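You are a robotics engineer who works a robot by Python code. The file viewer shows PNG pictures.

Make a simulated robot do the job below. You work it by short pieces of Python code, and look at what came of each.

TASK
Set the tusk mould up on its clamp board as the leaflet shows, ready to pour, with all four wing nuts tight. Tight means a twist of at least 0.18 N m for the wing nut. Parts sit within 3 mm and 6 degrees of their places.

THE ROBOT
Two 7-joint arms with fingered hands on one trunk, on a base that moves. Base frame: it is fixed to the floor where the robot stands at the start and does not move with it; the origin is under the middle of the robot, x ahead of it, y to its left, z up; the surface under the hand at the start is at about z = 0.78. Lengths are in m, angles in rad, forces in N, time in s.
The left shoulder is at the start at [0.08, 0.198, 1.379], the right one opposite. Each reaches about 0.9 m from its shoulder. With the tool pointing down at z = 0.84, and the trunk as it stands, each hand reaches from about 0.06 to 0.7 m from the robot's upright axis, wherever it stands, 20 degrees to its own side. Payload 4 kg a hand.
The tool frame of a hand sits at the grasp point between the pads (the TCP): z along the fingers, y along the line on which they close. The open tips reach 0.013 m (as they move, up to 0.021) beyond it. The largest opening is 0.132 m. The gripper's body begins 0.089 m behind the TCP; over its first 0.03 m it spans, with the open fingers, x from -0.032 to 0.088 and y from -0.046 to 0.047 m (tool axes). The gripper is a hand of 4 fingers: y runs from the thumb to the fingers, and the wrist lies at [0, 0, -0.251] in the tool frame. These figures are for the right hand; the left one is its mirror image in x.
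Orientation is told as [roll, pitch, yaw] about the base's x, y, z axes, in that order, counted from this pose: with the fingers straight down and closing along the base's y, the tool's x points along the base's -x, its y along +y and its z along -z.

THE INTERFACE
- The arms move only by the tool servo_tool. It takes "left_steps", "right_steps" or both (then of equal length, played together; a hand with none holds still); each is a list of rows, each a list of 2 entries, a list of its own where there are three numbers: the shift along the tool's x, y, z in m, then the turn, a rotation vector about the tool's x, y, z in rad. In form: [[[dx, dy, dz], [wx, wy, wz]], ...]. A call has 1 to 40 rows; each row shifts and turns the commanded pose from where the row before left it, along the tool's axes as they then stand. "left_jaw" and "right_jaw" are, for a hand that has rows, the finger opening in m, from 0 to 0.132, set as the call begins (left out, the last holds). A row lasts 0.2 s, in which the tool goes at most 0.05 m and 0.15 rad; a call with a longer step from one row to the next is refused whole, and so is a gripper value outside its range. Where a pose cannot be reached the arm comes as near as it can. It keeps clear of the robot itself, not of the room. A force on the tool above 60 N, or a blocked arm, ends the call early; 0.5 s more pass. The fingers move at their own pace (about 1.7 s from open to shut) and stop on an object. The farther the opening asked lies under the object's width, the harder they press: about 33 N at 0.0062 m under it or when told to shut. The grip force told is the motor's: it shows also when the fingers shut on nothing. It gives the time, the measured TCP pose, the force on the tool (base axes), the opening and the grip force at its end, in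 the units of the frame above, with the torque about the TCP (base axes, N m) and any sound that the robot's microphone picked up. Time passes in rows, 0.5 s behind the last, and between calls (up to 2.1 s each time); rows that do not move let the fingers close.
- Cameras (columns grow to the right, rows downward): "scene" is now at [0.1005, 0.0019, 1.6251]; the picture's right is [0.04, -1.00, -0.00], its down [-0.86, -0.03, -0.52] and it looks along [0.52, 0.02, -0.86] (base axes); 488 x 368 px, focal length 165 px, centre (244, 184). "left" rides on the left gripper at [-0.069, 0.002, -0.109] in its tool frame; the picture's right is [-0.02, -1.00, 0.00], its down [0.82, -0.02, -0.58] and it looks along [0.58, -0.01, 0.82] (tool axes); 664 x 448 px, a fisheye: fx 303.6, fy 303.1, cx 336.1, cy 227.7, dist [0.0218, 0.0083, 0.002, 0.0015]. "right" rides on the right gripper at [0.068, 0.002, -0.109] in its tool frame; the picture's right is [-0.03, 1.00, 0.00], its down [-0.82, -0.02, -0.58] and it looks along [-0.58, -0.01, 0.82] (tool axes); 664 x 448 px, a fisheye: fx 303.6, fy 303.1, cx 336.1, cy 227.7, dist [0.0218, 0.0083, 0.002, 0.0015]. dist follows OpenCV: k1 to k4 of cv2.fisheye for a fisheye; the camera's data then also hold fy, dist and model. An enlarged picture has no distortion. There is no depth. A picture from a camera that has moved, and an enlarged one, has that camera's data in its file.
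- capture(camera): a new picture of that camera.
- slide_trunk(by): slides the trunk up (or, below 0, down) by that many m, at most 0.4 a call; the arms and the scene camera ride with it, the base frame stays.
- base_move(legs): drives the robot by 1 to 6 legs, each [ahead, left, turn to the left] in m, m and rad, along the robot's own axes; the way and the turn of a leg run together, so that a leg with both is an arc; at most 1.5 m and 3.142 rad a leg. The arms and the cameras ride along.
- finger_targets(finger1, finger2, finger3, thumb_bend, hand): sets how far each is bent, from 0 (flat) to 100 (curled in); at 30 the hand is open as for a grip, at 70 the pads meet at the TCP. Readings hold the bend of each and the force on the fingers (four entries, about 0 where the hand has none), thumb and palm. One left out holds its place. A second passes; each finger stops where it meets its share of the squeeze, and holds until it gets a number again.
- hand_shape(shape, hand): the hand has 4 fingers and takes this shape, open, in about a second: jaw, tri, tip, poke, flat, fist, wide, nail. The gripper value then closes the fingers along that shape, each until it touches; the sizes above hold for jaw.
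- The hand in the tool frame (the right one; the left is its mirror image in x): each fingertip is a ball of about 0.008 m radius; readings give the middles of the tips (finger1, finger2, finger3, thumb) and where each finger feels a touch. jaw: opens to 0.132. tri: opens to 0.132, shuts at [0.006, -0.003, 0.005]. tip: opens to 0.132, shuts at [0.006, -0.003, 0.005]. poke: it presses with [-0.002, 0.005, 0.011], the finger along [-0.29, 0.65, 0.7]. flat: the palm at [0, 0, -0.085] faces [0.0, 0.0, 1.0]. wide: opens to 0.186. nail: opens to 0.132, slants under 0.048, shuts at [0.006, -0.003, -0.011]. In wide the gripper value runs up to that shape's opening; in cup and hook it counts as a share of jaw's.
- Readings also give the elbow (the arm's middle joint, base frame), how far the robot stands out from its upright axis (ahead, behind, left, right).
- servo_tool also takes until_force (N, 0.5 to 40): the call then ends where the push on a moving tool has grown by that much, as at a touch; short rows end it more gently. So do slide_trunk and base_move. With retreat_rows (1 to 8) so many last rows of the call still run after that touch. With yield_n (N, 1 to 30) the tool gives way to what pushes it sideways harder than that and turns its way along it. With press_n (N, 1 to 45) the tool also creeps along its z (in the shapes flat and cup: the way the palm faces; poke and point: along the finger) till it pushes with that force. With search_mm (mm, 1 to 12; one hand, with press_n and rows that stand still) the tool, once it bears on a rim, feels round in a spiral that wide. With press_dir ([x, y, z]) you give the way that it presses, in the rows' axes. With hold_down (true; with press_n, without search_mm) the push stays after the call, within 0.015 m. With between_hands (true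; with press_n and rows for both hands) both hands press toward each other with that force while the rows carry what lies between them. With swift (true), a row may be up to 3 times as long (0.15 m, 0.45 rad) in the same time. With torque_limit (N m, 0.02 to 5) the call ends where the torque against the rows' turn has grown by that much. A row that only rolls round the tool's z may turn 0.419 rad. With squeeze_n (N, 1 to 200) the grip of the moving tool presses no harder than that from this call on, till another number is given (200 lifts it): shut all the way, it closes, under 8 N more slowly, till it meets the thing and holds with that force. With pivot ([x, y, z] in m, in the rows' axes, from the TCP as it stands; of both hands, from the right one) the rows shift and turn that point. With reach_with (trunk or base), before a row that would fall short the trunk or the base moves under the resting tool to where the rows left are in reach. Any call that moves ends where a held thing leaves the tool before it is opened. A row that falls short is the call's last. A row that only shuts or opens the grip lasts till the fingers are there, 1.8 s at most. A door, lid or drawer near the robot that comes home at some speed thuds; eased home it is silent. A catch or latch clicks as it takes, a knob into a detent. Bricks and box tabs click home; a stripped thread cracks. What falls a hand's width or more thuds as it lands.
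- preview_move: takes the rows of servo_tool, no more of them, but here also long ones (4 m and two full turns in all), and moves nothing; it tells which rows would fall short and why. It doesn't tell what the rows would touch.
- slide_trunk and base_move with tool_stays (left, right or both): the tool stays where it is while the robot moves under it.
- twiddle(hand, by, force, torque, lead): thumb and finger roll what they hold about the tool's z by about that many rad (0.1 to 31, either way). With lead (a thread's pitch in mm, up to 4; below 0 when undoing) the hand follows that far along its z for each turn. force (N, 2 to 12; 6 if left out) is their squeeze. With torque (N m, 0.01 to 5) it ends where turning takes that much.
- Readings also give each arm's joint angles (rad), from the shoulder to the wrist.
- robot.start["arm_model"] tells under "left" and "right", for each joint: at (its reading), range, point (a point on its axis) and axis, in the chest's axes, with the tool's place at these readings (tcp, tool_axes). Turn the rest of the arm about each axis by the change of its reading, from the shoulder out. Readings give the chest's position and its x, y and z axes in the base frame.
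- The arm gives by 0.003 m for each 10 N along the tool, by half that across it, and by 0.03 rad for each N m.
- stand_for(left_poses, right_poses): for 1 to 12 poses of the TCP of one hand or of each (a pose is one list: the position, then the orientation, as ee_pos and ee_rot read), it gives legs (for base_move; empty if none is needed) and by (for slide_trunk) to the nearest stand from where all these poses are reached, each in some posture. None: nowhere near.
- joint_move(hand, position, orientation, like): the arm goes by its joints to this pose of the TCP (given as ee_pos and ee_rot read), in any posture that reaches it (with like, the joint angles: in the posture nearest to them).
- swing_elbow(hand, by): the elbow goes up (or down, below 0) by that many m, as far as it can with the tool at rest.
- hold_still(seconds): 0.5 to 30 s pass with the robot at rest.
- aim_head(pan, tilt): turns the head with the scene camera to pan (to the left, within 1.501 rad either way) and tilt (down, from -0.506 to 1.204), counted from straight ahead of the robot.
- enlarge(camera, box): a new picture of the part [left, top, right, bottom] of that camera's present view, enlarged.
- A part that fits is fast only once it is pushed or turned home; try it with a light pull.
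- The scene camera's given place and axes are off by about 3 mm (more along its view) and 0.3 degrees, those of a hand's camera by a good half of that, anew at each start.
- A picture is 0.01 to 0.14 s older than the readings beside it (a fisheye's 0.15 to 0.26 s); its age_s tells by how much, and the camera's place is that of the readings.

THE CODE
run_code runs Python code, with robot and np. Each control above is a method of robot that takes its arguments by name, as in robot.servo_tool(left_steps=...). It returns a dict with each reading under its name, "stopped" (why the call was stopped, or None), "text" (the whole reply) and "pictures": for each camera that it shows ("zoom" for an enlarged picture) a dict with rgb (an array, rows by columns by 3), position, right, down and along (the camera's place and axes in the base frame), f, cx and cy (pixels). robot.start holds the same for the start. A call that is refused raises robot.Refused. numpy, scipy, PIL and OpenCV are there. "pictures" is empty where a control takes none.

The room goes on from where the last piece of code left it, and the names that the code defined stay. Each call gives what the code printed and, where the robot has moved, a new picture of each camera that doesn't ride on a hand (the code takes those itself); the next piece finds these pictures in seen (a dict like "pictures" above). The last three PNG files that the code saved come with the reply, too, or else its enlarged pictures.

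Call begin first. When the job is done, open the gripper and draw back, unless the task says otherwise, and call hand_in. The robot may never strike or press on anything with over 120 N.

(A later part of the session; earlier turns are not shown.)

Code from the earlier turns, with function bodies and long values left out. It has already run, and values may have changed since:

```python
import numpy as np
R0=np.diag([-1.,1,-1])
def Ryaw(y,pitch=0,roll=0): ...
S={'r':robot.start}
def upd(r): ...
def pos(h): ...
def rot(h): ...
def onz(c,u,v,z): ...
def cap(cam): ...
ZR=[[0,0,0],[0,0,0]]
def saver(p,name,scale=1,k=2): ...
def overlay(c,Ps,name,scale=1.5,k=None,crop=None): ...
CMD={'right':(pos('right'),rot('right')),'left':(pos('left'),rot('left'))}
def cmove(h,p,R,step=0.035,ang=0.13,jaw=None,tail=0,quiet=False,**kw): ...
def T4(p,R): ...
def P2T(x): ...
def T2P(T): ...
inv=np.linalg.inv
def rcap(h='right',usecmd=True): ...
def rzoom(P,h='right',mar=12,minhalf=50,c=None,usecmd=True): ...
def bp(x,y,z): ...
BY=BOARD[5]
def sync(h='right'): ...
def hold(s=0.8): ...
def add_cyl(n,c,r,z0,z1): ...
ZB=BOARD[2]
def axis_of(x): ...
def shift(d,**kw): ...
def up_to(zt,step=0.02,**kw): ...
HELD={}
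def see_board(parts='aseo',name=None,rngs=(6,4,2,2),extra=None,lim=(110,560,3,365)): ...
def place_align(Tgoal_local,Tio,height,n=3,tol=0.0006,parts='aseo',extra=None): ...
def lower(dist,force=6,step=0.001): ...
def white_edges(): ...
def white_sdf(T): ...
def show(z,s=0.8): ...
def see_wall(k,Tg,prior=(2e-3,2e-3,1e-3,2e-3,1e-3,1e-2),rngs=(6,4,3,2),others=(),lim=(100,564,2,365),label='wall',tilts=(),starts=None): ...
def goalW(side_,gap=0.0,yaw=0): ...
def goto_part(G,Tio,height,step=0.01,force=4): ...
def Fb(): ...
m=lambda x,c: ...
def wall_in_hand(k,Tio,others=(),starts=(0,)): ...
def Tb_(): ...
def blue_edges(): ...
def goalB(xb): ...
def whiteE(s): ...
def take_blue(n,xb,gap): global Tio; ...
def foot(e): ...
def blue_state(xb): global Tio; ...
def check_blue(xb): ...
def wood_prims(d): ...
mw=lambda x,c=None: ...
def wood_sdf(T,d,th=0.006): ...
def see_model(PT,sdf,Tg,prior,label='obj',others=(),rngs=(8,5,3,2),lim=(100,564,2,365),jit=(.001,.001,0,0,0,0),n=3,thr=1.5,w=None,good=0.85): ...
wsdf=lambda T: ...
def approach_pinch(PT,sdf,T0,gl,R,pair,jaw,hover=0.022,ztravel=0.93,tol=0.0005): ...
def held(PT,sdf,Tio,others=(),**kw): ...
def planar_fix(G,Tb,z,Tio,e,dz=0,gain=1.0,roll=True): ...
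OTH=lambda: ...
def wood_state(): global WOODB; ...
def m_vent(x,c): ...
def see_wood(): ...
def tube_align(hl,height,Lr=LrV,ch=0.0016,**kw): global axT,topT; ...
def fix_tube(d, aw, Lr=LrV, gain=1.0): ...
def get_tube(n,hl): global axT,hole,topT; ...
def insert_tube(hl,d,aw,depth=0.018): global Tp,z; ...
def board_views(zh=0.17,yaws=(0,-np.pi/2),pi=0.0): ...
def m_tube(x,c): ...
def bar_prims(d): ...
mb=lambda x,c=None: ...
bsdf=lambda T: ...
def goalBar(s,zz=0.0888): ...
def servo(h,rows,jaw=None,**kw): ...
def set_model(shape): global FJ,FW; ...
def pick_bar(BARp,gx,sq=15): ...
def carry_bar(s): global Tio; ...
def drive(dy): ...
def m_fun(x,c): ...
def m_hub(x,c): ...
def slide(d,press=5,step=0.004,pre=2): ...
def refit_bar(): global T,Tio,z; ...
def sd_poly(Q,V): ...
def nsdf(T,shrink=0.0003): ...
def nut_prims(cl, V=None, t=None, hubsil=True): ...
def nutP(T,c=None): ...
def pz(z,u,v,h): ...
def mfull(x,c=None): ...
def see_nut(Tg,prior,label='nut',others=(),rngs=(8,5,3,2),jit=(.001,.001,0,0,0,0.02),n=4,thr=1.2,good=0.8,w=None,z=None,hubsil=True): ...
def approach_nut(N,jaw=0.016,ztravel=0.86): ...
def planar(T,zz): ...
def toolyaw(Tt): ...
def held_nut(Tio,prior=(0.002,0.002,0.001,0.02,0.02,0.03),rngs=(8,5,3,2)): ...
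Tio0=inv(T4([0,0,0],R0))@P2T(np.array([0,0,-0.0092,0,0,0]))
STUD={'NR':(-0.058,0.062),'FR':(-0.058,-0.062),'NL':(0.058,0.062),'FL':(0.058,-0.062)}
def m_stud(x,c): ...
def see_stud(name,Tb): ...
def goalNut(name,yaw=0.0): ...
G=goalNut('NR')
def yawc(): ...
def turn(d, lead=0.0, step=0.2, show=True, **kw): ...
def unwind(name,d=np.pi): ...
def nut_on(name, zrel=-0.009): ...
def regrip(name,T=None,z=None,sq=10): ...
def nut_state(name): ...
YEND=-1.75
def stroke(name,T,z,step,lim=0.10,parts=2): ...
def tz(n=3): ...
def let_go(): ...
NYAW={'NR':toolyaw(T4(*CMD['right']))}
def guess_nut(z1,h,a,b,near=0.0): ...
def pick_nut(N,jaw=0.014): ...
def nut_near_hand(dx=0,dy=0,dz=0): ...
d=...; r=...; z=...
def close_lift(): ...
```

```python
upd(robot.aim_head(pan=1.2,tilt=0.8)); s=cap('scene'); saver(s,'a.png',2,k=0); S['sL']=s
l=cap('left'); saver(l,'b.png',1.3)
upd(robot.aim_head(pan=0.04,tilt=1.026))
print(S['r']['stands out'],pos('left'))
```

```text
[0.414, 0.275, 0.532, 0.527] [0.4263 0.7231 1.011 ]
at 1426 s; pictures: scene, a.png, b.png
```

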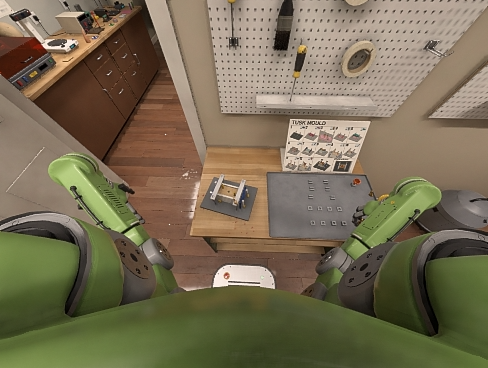

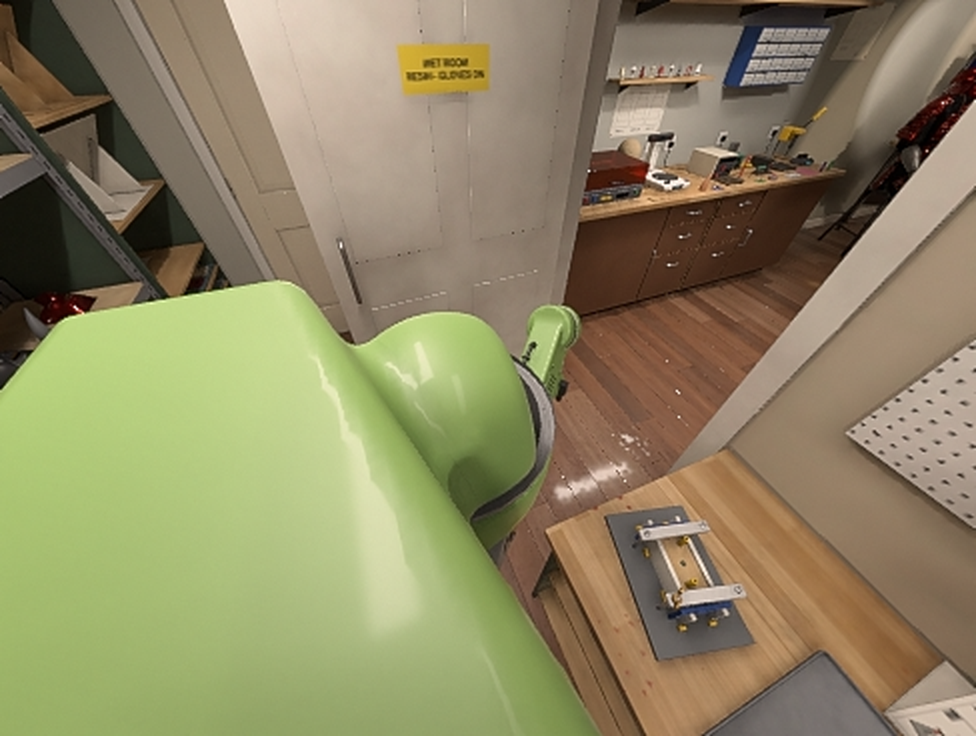

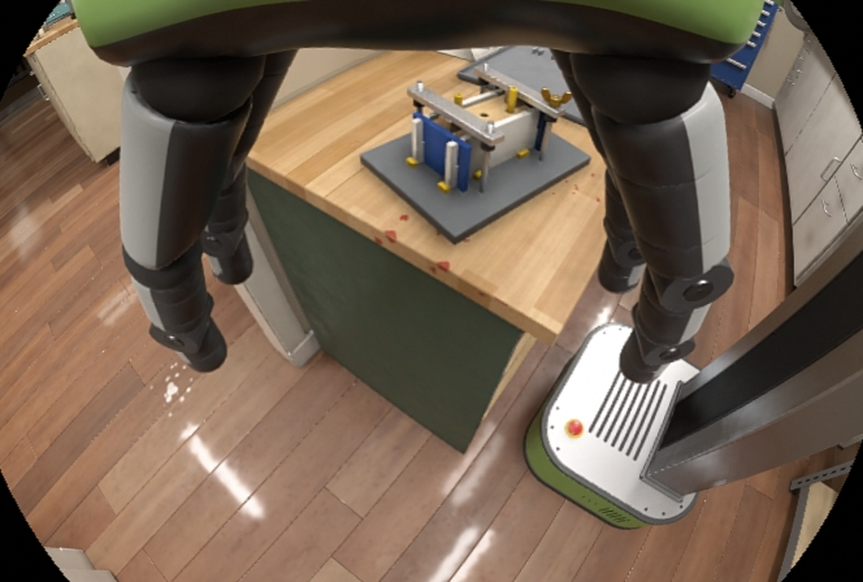

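```python
print(onz(S['sL'],540/2,350/2,0), onz(S['sL'],565/2,312/2,0), onz(l,663-80/1.3,447-548/1.3,0))
cmove('right',[0.50,0.0,0.96],Ryaw(0.3),quiet=True)
drive(0.40); Tio,z=held_nut(Tio0)
def over_stud(name):
    global Tio,G
    HELD['nut']=(Tio0@T4([0,0,-0.001],np.eye(3)),[.02,.008,.011])
    st=bp(*STUD[name],0.1012); R=Ryaw(BY); off=R@np.array([-0.030,0,0])
    cmove('right',[*(st+off)[:2],0.96],R,quiet=True); cmove('right',st+off+[0,0,0.036],R,step=0.012,quiet=True); hold(0.8)
    Tb,z=see_board(); x,z2=see_stud(name,Tb); overlay(z,z['pts'],'a.png',1); overlay(z2,z2['pts'],'b.png',1); Tio,z=held_nut(Tio0); print(S['r']['right_joint angles'])
over_stud('FL')
```

```text
[1.1431 1.8446 0.    ] [1.5477 2.1783 0.    ] [1.116  1.6309 0.    ]
base [0.0895, 0.3993, 0.001] right [0.4944 0.1239 0.9597] left [0.4203 0.8484 1.0105]
  in hand [  0.2  -0.2  -8.4 -35.7  -7.3 -10.4] q 0.52
board d [-0.06 -0.65 -0.19 -0.02  0.07  0.18] q 0.69 n 89
stud [ 58.34 -62.01 101.17] 0.0031724583175221127 0.6111111111111112
  in hand [  0.2  -0.3  -8.5 -35.7  -6.1   0.1] q 0.57
[-0.44, 0.565, 0.527, 0.644, 2.389, 2.157, -0.063]
at 1436 s; pictures: scene, a.png, b.png
```

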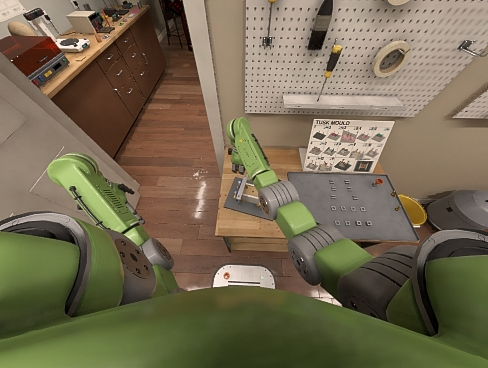

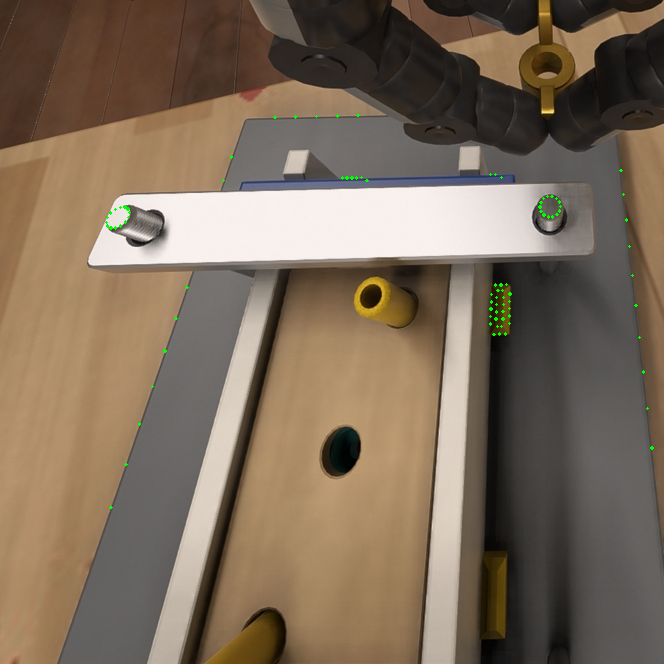

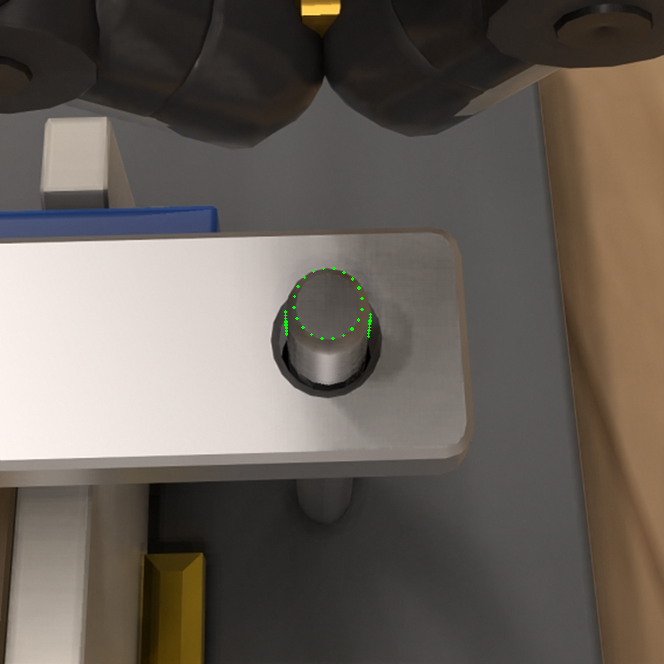

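```python
def set_nut(name):
    global Tio,G
    Tio,z=held_nut(Tio0); e=T2P(T4([0,0,0],R0)@Tio); e[3:5]*=0.6; b=(P2T(e)@np.r_[0,0,-0.012,1])[:3]; Tio=inv(T4([0,0,0],R0))@P2T(np.r_[b+[0,0,0.012],0,0,0])
    G=goalNut(name); goto_part(G,Tio,0.013,step=0.01,force=None); goto_part(G,Tio,0.004,step=0.003)
    Tb,z,e=place_align(G,Tio,0.004,n=4,tol=0.0006)
    lower(0.016,3,step=0.001)
    Tio2,z2=held_nut(Tio0); Tb,z,e=place_align(G,Tio,0.0,n=0); overlay(z,z['pts'],'a.png',1); overlay(z2,z2['pts'],'b.png',1); return e
def first_turn(name):
    S['yaw']=BY; p_start=pos('right').copy(); d=(BY-YEND)/4
    for k in range(4):
        r,dy=turn(d,press_n=3,torque_limit=0.12)
        if r['stopped']: raise Exception('stiff')
    r=hold(0.6); sync(); print(r['right_mean force'],r['right_wrist_torque'],pos('right')-p_start); HELD.clear()
    unwind(name); return nut_state(name)
e=set_nut('FL')
if e[2]<-0.005:
    T,z,e=first_turn('FL'); overlay(z,z['pts'],'c.png',1)
```

```text
in hand [  0.2  -0.4  -8.5 -35.9  -6.    0.9] q 0.58
board d [-0.18 -0.94 -0.02  0.02  0.03 -0.32] q 0.76 n 79
  part vs goal [1.02 0.13 4.78 0.49 4.23 2.3 ]
board d [-0.19 -1.2  -0.14  0.02  0.03 -0.38] q 0.8 n 79
  part vs goal [1.06 0.16 4.74 0.49 4.22 2.36]
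board d [ 0.39 -0.24 -0.2   0.01  0.02 -0.18] q 0.85 n 79
  part vs goal [-0.24  0.64  3.82  0.65  3.44  2.28]
board d [ 0.56 -0.19 -0.17  0.02 -0.    0.1 ] q 0.83 n 77
  part vs goal [-0.2   0.43  3.83  5.22 -5.21 -6.02]
  >> ["stopped in row 16 (right hand): the force on the tool changed by as much as was asked; the commanded pose now lies on the row's line, as far along as the tool got"]
lower: stopped dz -11.0 F [-0.82, -0.01, 0.24] T [-0.02, 0.0, -0.03]
  in hand [-0.  -0.5 -8.3 15.5  7.9  8.5] q 0.54
board d [-0.43 -0.07 -0.6  -0.07 -0.05  0.78] q 0.75 n 75
  part vs goal [ 0.06  0.5  -6.88 -1.41 -4.29 -7.22]
turned 0.769 yaw 0.553 p [0.6733 0.4121 0.9102] F [-0.9, 0.2, 2.8] T [-0.01, 0.04, 0.02] q7 0.641 ff [9.8, 8.7, 7.5, 0.0, 10.4, 0.1] None
turned 0.766 yaw -0.213 p [0.6742 0.4112 0.91  ] F [3.7, -0.2, 4.0] T [-0.02, 0.01, 0.04] q7 1.386 ff [9.8, 8.9, 7.4, 0.1, 10.3, 0.0] None
turned 0.769 yaw -0.982 p [0.6747 0.411  0.9113] F [2.8, -1.0, 4.0] T [0.0, -0.06, 0.04] q7 2.14 ff [9.9, 9.4, 7.5, 0.0, 9.9, 0.0] None
turned 0.770 yaw -1.752 p [0.674  0.4117 0.9108] F [2.3, -0.8, 2.2] T [-0.01, -0.03, 0.0] q7 2.894 ff [9.9, 9.7, 7.5, 0.0, 9.7, 0.0] None
[2.76, 0.31, 2.41] [0.0, -0.04, 0.02] [0.0011 0.0001 0.0002]
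nut d(local) [ 0.23  0.27  1.79  0.97  0.75 -5.89] q 0.64 n 116
board d [-0.33  0.16  0.49  0.04  0.01 -0.12] q 0.84 n 100
  nut in board [ 58.1 -62.1 105.3   0.9   0.7  60.2]
at 1457 s; pictures: scene, a.png, b.png, c.png
```

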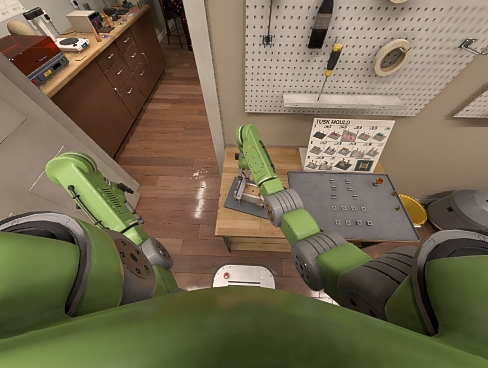

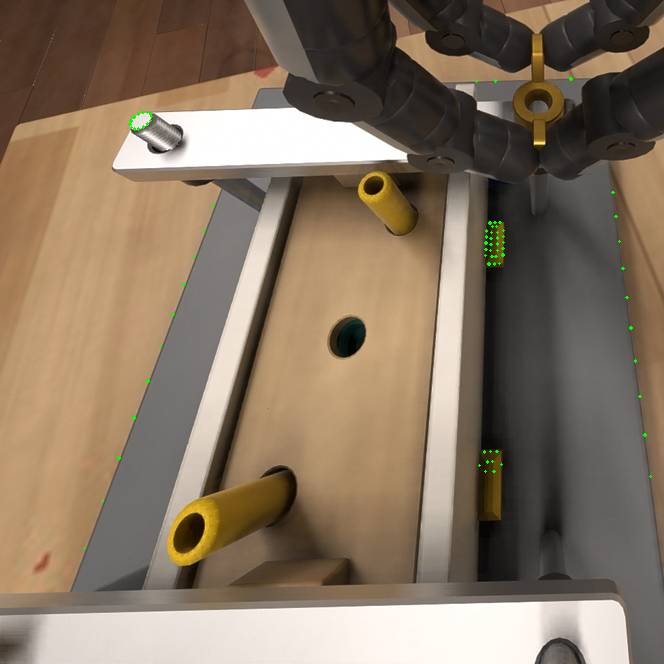

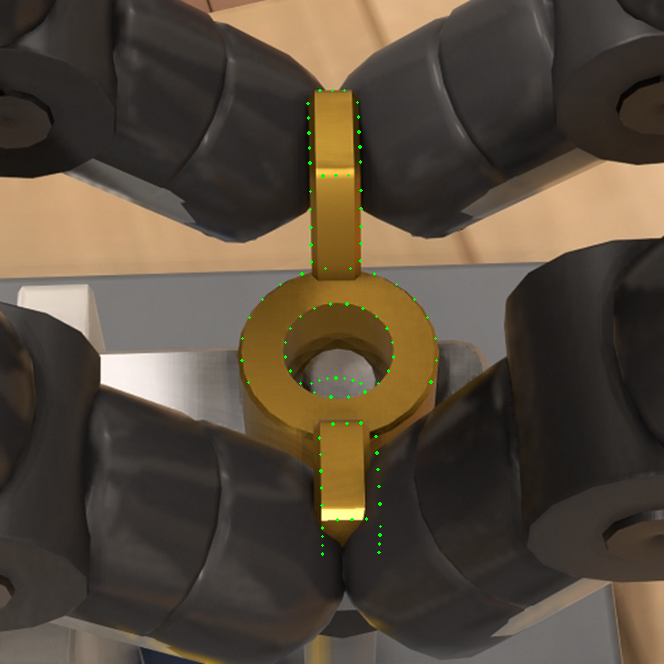

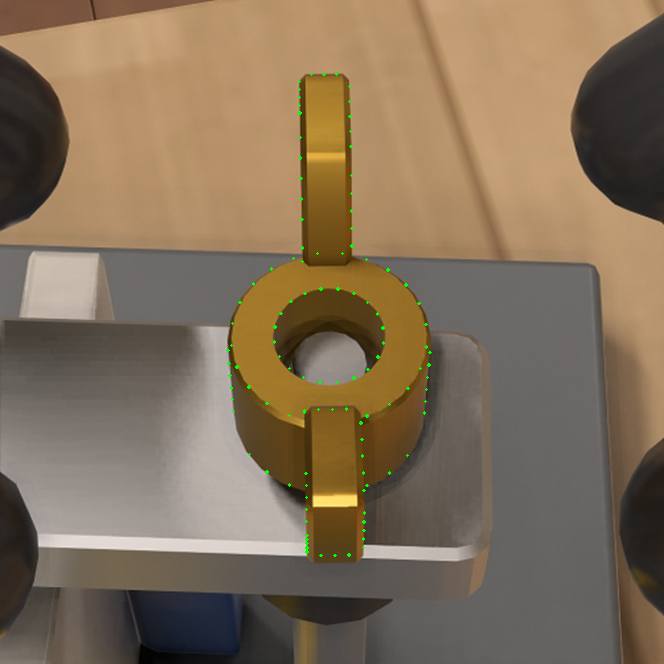

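```python
def run_down(name,T,z,e,yend):
    global YEND
    YEND=yend
    for s_ in range(10):
        near=e[2]<0.1016
        r,stopd=stroke(name,T,z,0.08 if near else 0.2,parts=4 if near else 1,lim=0.09)
        if stopd: return True
        unwind(name); T,z,e=nut_state(name)
        if e[2]<0.0995: raise Exception('too low')
    return False
def snug(name,target,dstep=0.15,sq=14,n=2):
    servo('right',[ZR],jaw=0.0,squeeze_n=sq); tot=0; t,f=tz(3); print('start',np.round(t,3))
    while t[2]<target:
        if S['r']['right_joint angles'][6]>2.8 or S['yaw']<YEND-0.05:
            unwind(name); T,z,e=nut_state(name); regrip(name,T,z,sq=sq); S['yaw']=toolyaw(T4(pos('right'),rot('right')))
        r,dy=turn(dstep,lead=0.00125,step=0.05,show=False); tot+=dy; t,f=tz(n)
        if t[2]>=target: t2,f=tz(4); t=(t*n+t2*4)/(n+4)
        print('%.2f'%tot,np.round(t,3),np.round(f,1),S['r']['right_finger forces'],S['r']['right_grip_width'])
        if tot>4: raise Exception('does not tighten')
    return t
ok=run_down('FL',T,z,e,-1.55)
t=snug('FL',0.11)
```

```text
nut d(local) [ 0.22  0.11 -0.01  0.37  0.75 -5.98] q 0.7 n 109
  regrip: off [0.1 0.1 0.5] -0.006 F [-0.26, 0.34, 0.2] T [-0.03, 0.05, 0.05] ff [9.2, 9.5, 8.2, 0.0, 9.8, 0.0] w 0.0
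turned 2.947 yaw -1.560 p [0.674  0.4107 0.9098] F [2.4, -0.1, 1.3] T [-0.01, 0.0, 0.04] q7 2.693 ff [10.4, 10.4, 7.9, 0.0, 10.2, 0.0] None
nut d(local) [  1.29   0.55   0.88   1.34   0.71 -16.75] q 0.59 n 116
board d [-0.65  1.44  0.23  0.02 -0.01 -0.22] q 0.9 n 94
  nut in board [ 57.9 -62.1 104.7   1.3   0.7 246.9]
nut d(local) [-0.3   0.66 -1.05  0.38  0.79 -1.88] q 0.6 n 116
  regrip: off [ 0.1  0.6 -0.6] -0.002 F [2.59, 0.49, -0.07] T [0.01, -0.01, 0.02] ff [7.9, 7.9, 8.8, 0.1, 9.7, 0.0] w 0.0004
turned 3.129 yaw -1.556 p [0.6739 0.4121 0.9091] F [0.7, 0.6, 2.1] T [0.0, -0.01, 0.0] q7 2.686 ff [9.0, 9.9, 8.5, 0.0, 9.7, 0.0] None
nut d(local) [0.29 0.33 0.32 0.31 0.87 7.85] q 0.65 n 116
board d [-0.39 -0.02 -0.33 -0.02  0.02 -0.12] q 0.92 n 95
  nut in board [ 58.3 -62.  103.7   0.3   0.8 273.8]
nut d(local) [0.2  0.93 0.   0.39 0.78 0.64] q 0.63 n 116
  regrip: off [0.2 0.3 0.5] 0.001 F [0.75, 0.19, 0.02] T [0.07, 0.01, 0.02] ff [8.7, 9.7, 10.0, 0.1, 8.9, 0.0] w 0.0002
turned 3.146 yaw -1.551 p [0.6739 0.4121 0.9089] F [1.6, 0.6, 0.6] T [-0.07, -0.01, 0.03] q7 2.681 ff [8.3, 11.6, 9.7, 0.0, 7.6, 0.1] None
nut d(local) [-0.18 -0.16  0.91 -0.02  0.75 -9.72] q 0.68 n 109
board d [ 0.22 -0.4  -0.59 -0.07 -0.01  0.  ] q 0.89 n 94
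  nut in board [ 58.2 -61.9 103.2   0.    0.7 266.4]
nut d(local) [ 0.06 -0.2   0.44  0.01  0.75 -0.56] q 0.66 n 109
nut d(local) [-0.07  0.1  -0.56  0.34  0.53 -0.7 ] q 0.7 n 109
  regrip: off [-0.2 -0.4 -0.1] -0.001 F [-0.47, 0.01, -0.19] T [-0.02, 0.01, -0.01] ff [9.5, 8.2, 8.8, 0.0, 8.6, 0.0] w 0.0013
turned 3.141 yaw -1.554 p [0.6733 0.4114 0.9083] F [-0.8, -3.9, 1.6] T [-0.06, 0.02, 0.02] q7 2.683 ff [9.0, 9.4, 9.6, 0.1, 9.9, 0.1] None
nut d(local) [ 0.17  0.96  0.16 -0.63  0.77 36.09] q 0.59 n 116
board d [-0.9   0.22  0.   -0.04 -0.05  0.21] q 0.82 n 94
  nut in board [ 57.9 -62.  103.1  -0.6   0.8 304.6]
nut d(local) [ 0.06  0.54 -0.26  0.9   0.85  2.4 ] q 0.6 n 116
  regrip: off [0.2 0.3 0.2] 0.002 F [0.83, -0.26, -0.13] T [0.0, -0.02, 0.01] ff [8.8, 8.8, 10.1, 0.0, 8.7, 0.0] w 0.0009
turned 3.179 yaw -1.554 p [0.6731 0.4105 0.9069] F [2.8, 0.2, 2.0] T [0.02, 0.01, 0.03] q7 2.686 ff [9.9, 11.0, 9.3, 0.0, 8.7, 0.1] None
nut d(local) [ 0.09  0.59  0.58  0.1   0.88 48.83] q 0.56 n 116
board d [-0.61 -0.25 -0.62 -0.03 -0.04 -0.43] q 0.82 n 93
  nut in board [ 58.4 -61.9 101.6   0.1   0.9 321.7]
nut d(local) [0.37 0.73 0.27 0.55 0.68 5.98] q 0.61 n 116
  regrip: off [0.1 0.1 0.8] 0.006 F [0.91, 0.25, -0.08] T [-0.03, -0.02, 0.03] ff [8.7, 8.9, 8.8, 0.1, 9.8, 0.1] w 0.0007
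turned 3.190 yaw -1.552 p [0.6739 0.4118 0.9068] F [0.7, -1.9, 2.8] T [0.04, 0.02, 0.01] q7 2.693 ff [9.5, 9.5, 8.2, 0.1, 9.6, 0.0] None
nut d(local) [0.1  0.28 1.01 0.19 0.8  3.81] q 0.6 n 116
board d [-0.31 -0.31 -0.62 -0.03  0.02 -0.44] q 0.88 n 97
  nut in board [ 58.4 -61.9 101.1   0.2   0.8 275.4]
nut d(local) [ 0.06  0.18  0.16  0.5   0.44 -4.11] q 0.62 n 116
  regrip: off [-0.1 -0.3  0.7] -0.004 F [0.98, 0.51, -0.16] T [-0.03, -0.02, 0.01] ff [9.3, 9.1, 8.6, 0.0, 10.8, 0.0] w 0.0001
turned 0.791 yaw 0.811 p [0.6739 0.4128 0.9075] F [3.2, -0.1, 1.2] T [0.03, -0.05, 0.03] q7 0.365 ff [9.2, 9.3, 9.3, 0.1, 11.5, 0.0] None
turned 0.783 yaw 0.028 p [0.674  0.4126 0.9073] F [2.1, 0.5, 1.1] T [0.01, -0.04, 0.03] q7 1.133 ff [10.1, 9.5, 8.3, 0.0, 11.3, 0.0] None
turned 0.794 yaw -0.766 p [0.674  0.4123 0.907 ] F [1.2, -2.0, 1.9] T [-0.01, 0.0, 0.03] q7 1.915 ff [10.4, 9.3, 8.7, 0.1, 11.7, 0.0] None
turned 0.786 yaw -1.552 p [0.6736 0.4102 0.906 ] F [-0.5, -3.5, 1.6] T [0.01, 0.0, 0.01] q7 2.688 ff [10.4, 9.4, 8.2, 0.1, 11.5, 0.1] None
nut d(local) [  0.18   0.76   0.73   0.41   0.72 -23.18] q 0.63 n 109
board d [-0.9  -0.06  0.18  0.07  0.01 -0.61] q 0.89 n 99
  nut in board [ 58.3 -62.  100.7   0.3   0.7 244.1]
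nut d(local) [ 0.15  0.55 -0.29  1.54  0.46 -4.04] q 0.61 n 116
  regrip: off [ 0.1 -0.   0.2] -0.004 F [0.57, -0.23, -0.21] T [-0.06, 0.01, -0.01] ff [8.7, 8.7, 8.9, 0.0, 8.9, 0.1] w 0.0
turned 0.779 yaw 0.791 p [0.6727 0.4123 0.9061] F [0.0, 0.4, 1.5] T [0.03, 0.0, 0.08] q7 0.389 ff [8.3, 11.2, 9.3, 0.0, 10.2, 0.1] None
  >> ['stopped in row 8 (right hand): the torque grew by the amount asked; the commanded pose is now the measured one']
turned 0.573 yaw 0.218 p [0.6729 0.4122 0.9062] F [1.5, -0.6, 0.0] T [0.02, 0.0, 0.08] q7 0.949 ff [7.9, 10.6, 8.8, 0.0, 10.1, 0.0] stopped in row 8 (right hand): the torque grew by the amount asked; the commanded pose is now the measured one
start [0.017 0.003 0.13 ]
at 1558 s; pictures: scene, 2863_zoom.png, 2865_zoom.png, 2870_zoom.png
```

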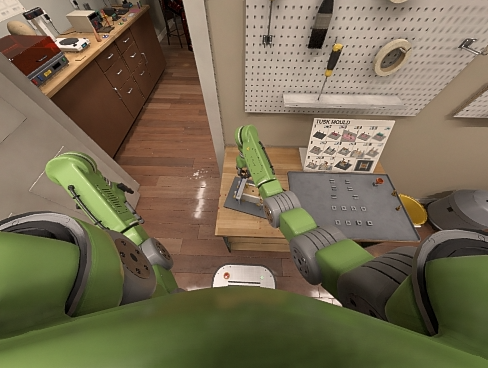

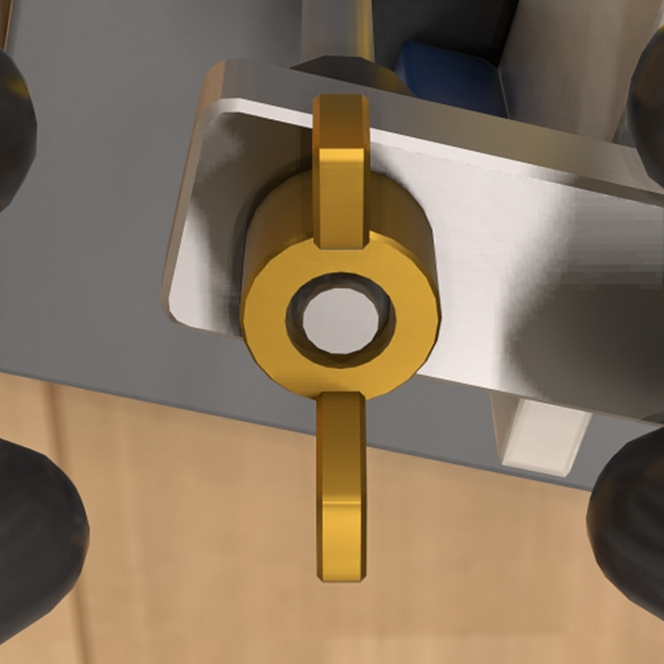

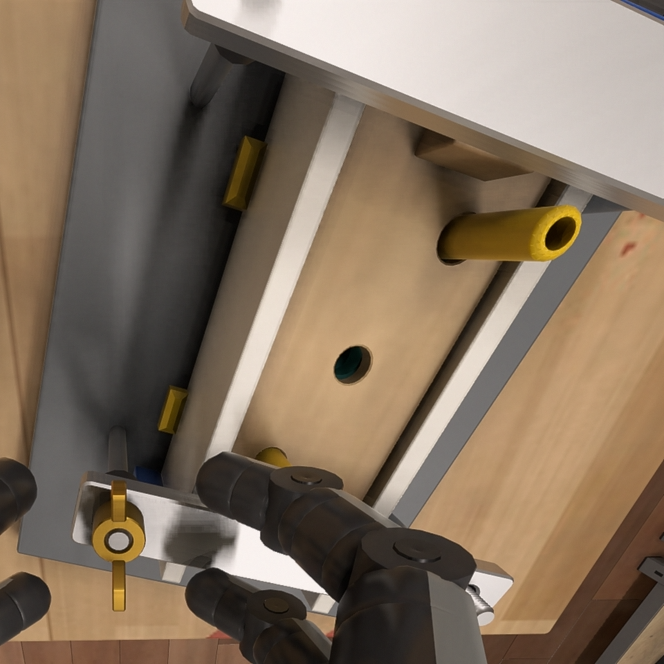

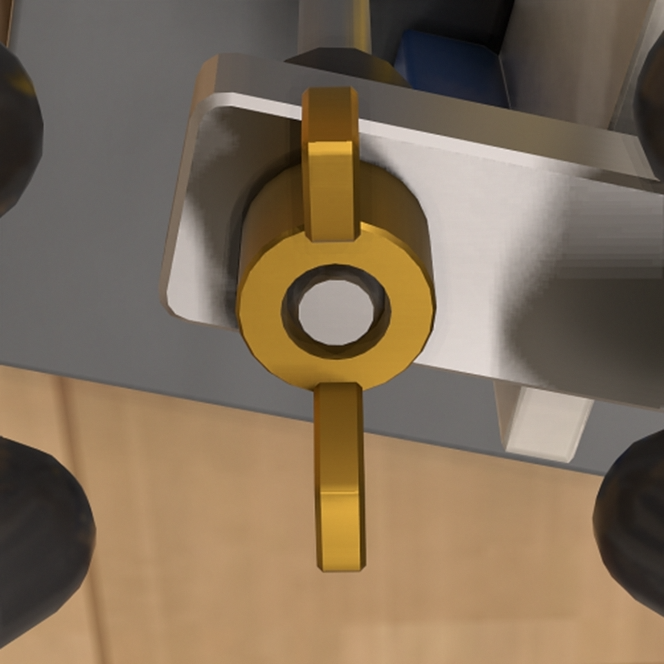

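```python
let_go(); NYAW['FL']=toolyaw(T4(*CMD['right']))
for n in ('NR','FL'): add_cyl('nut'+n,bp(*STUD[n],0)[:2],0.008,ZB+0.089,ZB+0.101)
cmove('right',[0.56,0.05,0.97],Ryaw(0.3),jaw=0.07,quiet=True)
drive(0.06)
cmove('right',[0.567,-0.405,0.95],Ryaw(0.3),quiet=True); cmove('right',[0.563,-0.405,0.86],Ryaw(0.3),step=0.02,quiet=True); hold(0.8)
c=rcap(); saver(c,'b.png',1.5); z1=rzoom(np.array([[0.567,-0.41,0.795]]),minhalf=70); saver(z1,'a.png')
```

```text
base [0.0869, 0.0601, -0.001] right [ 0.5591 -0.2944  0.9664] left [0.4211 0.505  1.0106]
at 1572 s; pictures: scene, b.png, a.png
```

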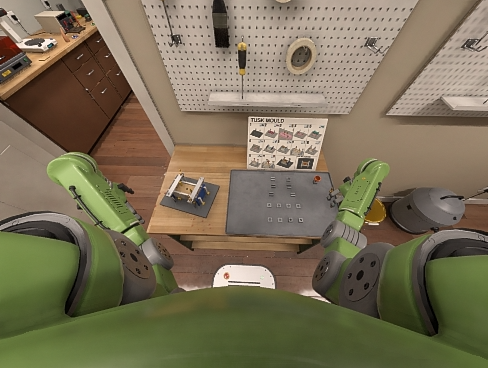

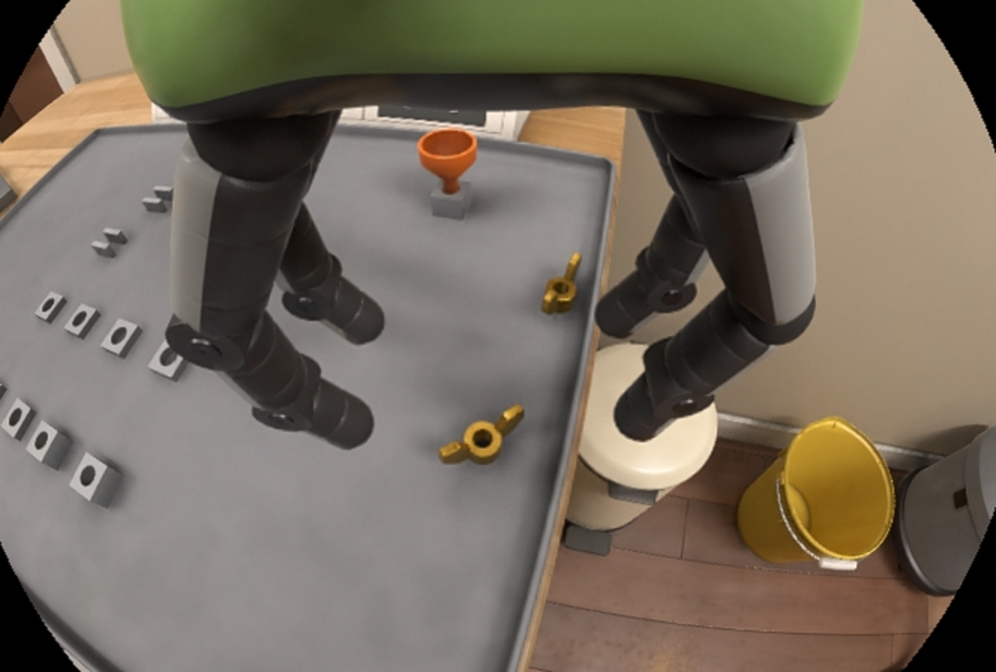

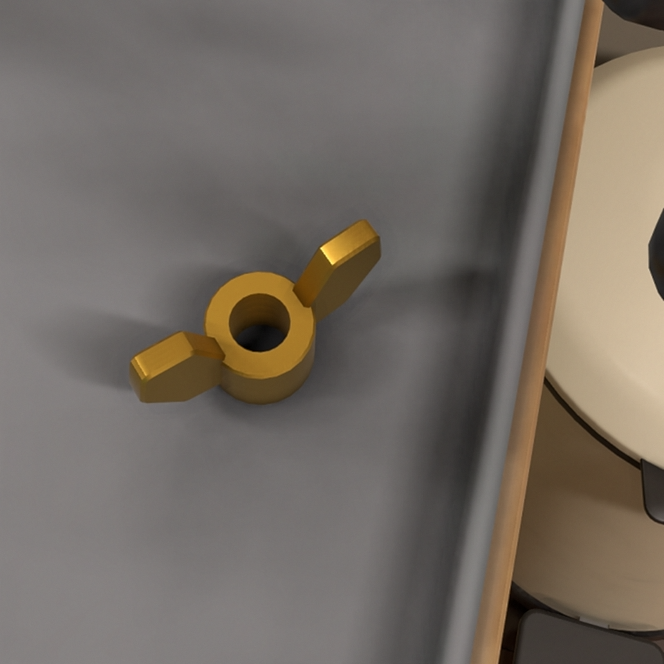

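```python
NB=guess_nut(z1,(260,322),(370,226),(136,362)); print(pz(z1,515,340,0.793))
Tio=pick_nut(NB,jaw=0.013)
```

```text
nut d(local) [-0.1   0.27 -0.42  1.2  -0.27 17.29] q 0.6 n 113
[ 0.5625 -0.4014  0.7957  0.      0.     -0.7258]
[ 0.5706 -0.437   0.793 ]
nut d(local) [ 0.56 -0.15  0.27  0.14 -0.03  0.01] q 0.69 n 97
  left [ -0.31  -0.24 -22.02] yaw -0.001
nut d(local) [ 0.11  0.11 -0.72  0.09  0.29 -0.13] q 0.67 n 109
  left [ 0.44 -0.01 -0.75] yaw -0.001
nut d(local) [-0.29 -0.46 -0.51  0.34  1.04 -0.28] q 0.71 n 109
  left [-0.28  0.03 -0.32] yaw -0.001
before closing F [-0.14, -0.23, -0.1]
[0.1, -0.13, 0.14] [9.0, 8.3, 7.9, 0.0, 9.1, 0.1] 0.0
[-0.03, -0.25, 0.12] [9.1, 8.3, 8.0, 0.0, 9.3, 0.0]
  in hand [ -0.6   0.3  -8.8   2.3  -7.5 -15.2] q 0.53
at 1584 s; pictures: scene, a.png, b.png
```

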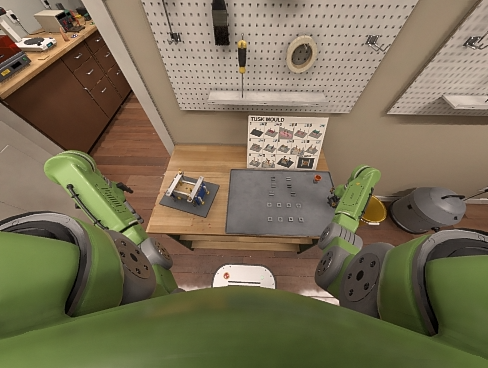

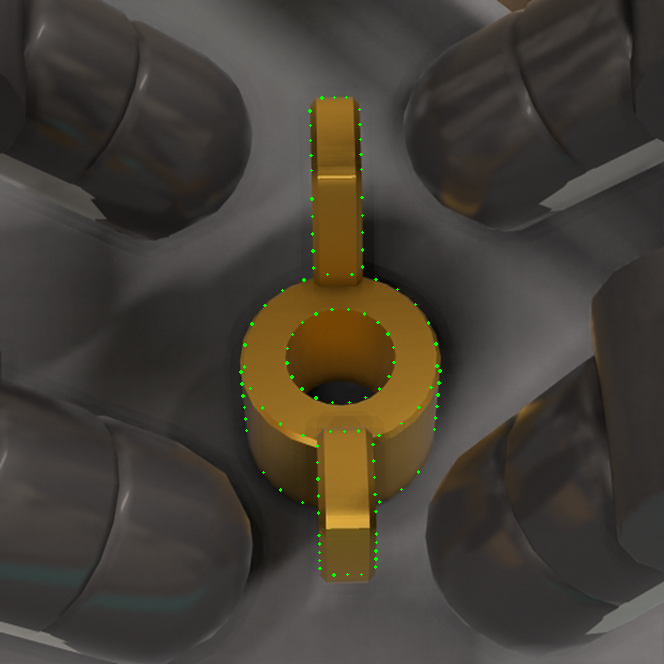

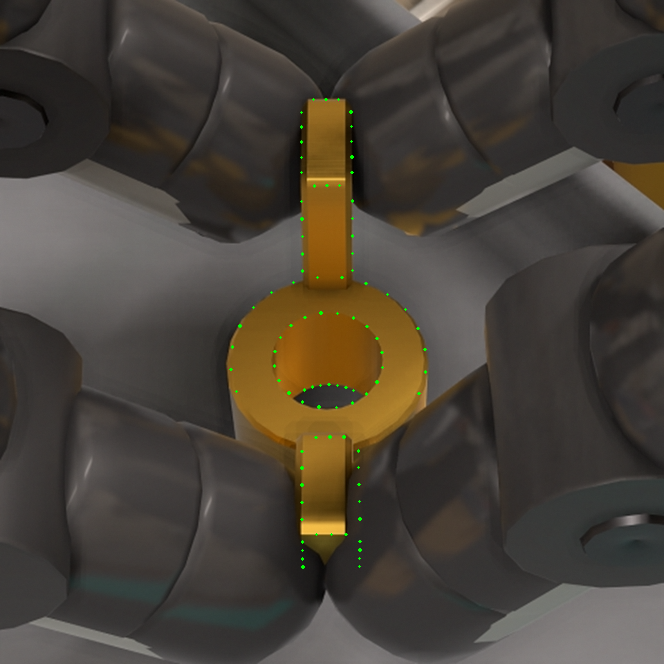

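```python
up_to(0.96,step=0.015); cmove('right',[0.54,-0.22,0.96],Ryaw(0.3),quiet=True)
drive(0.40); Tio,z=held_nut(Tio0)
over_stud('NL')
```

```text
base [0.0924, 0.3988, -0.002] right [0.5467 0.1229 0.9606] left [0.4254 0.8472 1.0099]
  in hand [ -0.6   0.2  -8.7   4.7  -8.2 -10.3] q 0.52
board d [-0.44 -0.25  0.33 -0.02 -0.03 -0.14] q 0.87 n 89
stud [ 58.09  62.04 101.17] 0.0033233516005348614 0.6111111111111112
  in hand [-0.4  0.  -8.9  6.4 -9.6 -7.2] q 0.6
[-0.613, 0.091, 0.831, 0.991, 2.185, 2.463, -0.094]
at 1597 s; pictures: scene, a.png, b.png
```

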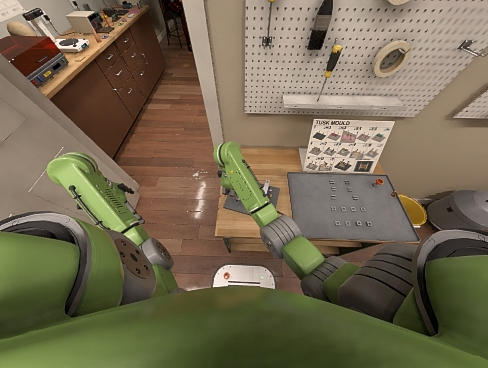

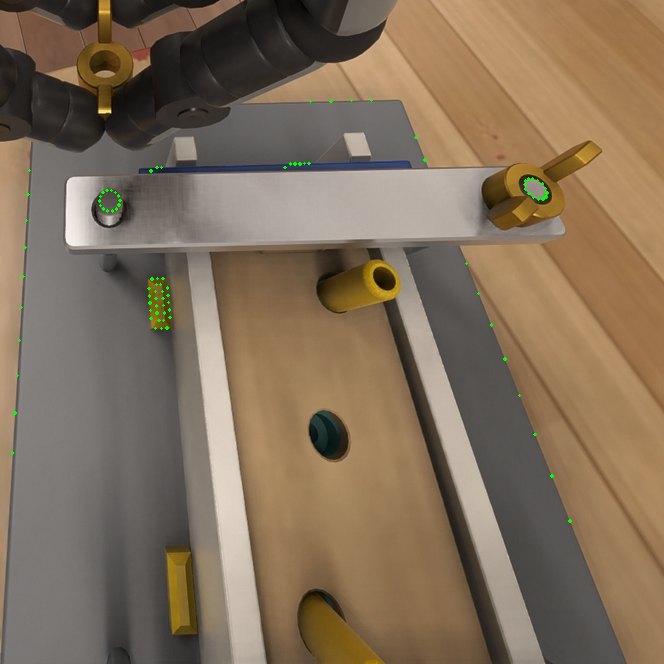

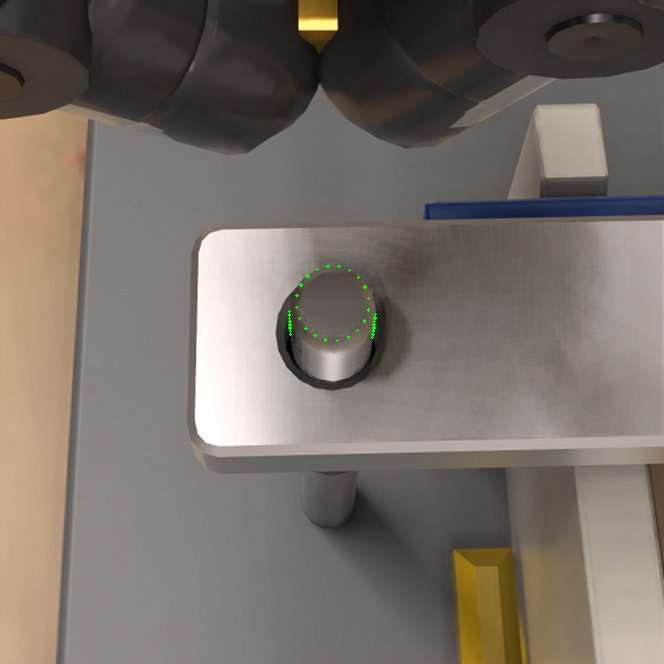

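```python
YEND=-1.6
e=set_nut('NL')
if e[2]<-0.005:
    T,z,e=first_turn('NL'); overlay(z,z['pts'],'c.png',1)
```

```text
in hand [-0.4  0.  -8.8  6.4 -9.4 -7.6] q 0.6
board d [-0.45 -0.69 -0.23 -0.   -0.    0.05] q 0.92 n 80
  part vs goal [ 0.64  0.22  3.74 -1.97  1.23 -0.94]
board d [-0.39 -0.86 -0.22 -0.01 -0.    0.04] q 0.9 n 81
  part vs goal [ 0.63  0.27  3.72 -1.93  1.26 -0.95]
board d [-0.37 -0.97 -0.17 -0.01 -0.    0.04] q 0.9 n 80
  part vs goal [ 0.61  0.26  3.73 -1.91  1.28 -0.94]
board d [ 0.3  -0.06  0.44 -0.   -0.02 -0.07] q 0.91 n 80
  part vs goal [-0.49 -0.01  4.04 -2.47  0.62 -0.88]
  >> ["stopped in row 16 (right hand): the force on the tool changed by as much as was asked; the commanded pose now lies on the row's line, as far along as the tool got"]
lower: stopped dz -11.0 F [0.01, 0.96, 0.45] T [-0.04, 0.0, -0.03]
  in hand [-0.4  0.  -8.5 19.3  0.8 -9. ] q 0.53
board d [-0.87 -1.55  0.39 -0.03  0.02  0.43] q 0.92 n 80
  part vs goal [ 0.04 -0.02 -7.33 -2.43  1.94 -0.28]
turned 0.732 yaw 0.590 p [0.5532 0.4402 0.9119] F [0.1, 3.3, -0.1] T [-0.04, 0.05, -0.01] q7 0.548 ff [10.5, 9.6, 7.5, 0.1, 10.2, 0.1] None
turned 0.726 yaw -0.136 p [0.5526 0.4415 0.9113] F [0.0, 1.2, 2.1] T [0.01, 0.03, 0.02] q7 1.222 ff [10.3, 9.3, 8.1, 0.0, 10.7, 0.0] None
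turned 0.730 yaw -0.866 p [0.5524 0.4412 0.9111] F [1.3, 0.2, 2.5] T [0.05, 0.05, 0.04] q7 1.899 ff [10.1, 9.2, 8.1, 0.1, 10.7, 0.0] None
turned 0.731 yaw -1.597 p [0.5521 0.4411 0.911 ] F [-0.6, 0.0, 3.3] T [0.01, 0.04, 0.04] q7 2.583 ff [9.7, 8.9, 8.2, 0.1, 10.6, 0.0] None
[-0.25, 0.17, 3.24] [0.0, 0.02, 0.02] [-0.0007  0.0006 -0.001 ]
nut d(local) [  0.07   0.48   0.12   0.09   0.93 -11.68] q 0.61 n 109
board d [-0.62 -0.59 -0.58  0.05  0.03 -0.27] q 0.82 n 79
  nut in board [ 58.7  62.1 104.4   0.    0.9 210.1]
at 1617 s; pictures: scene, a.png, b.png, c.png
```

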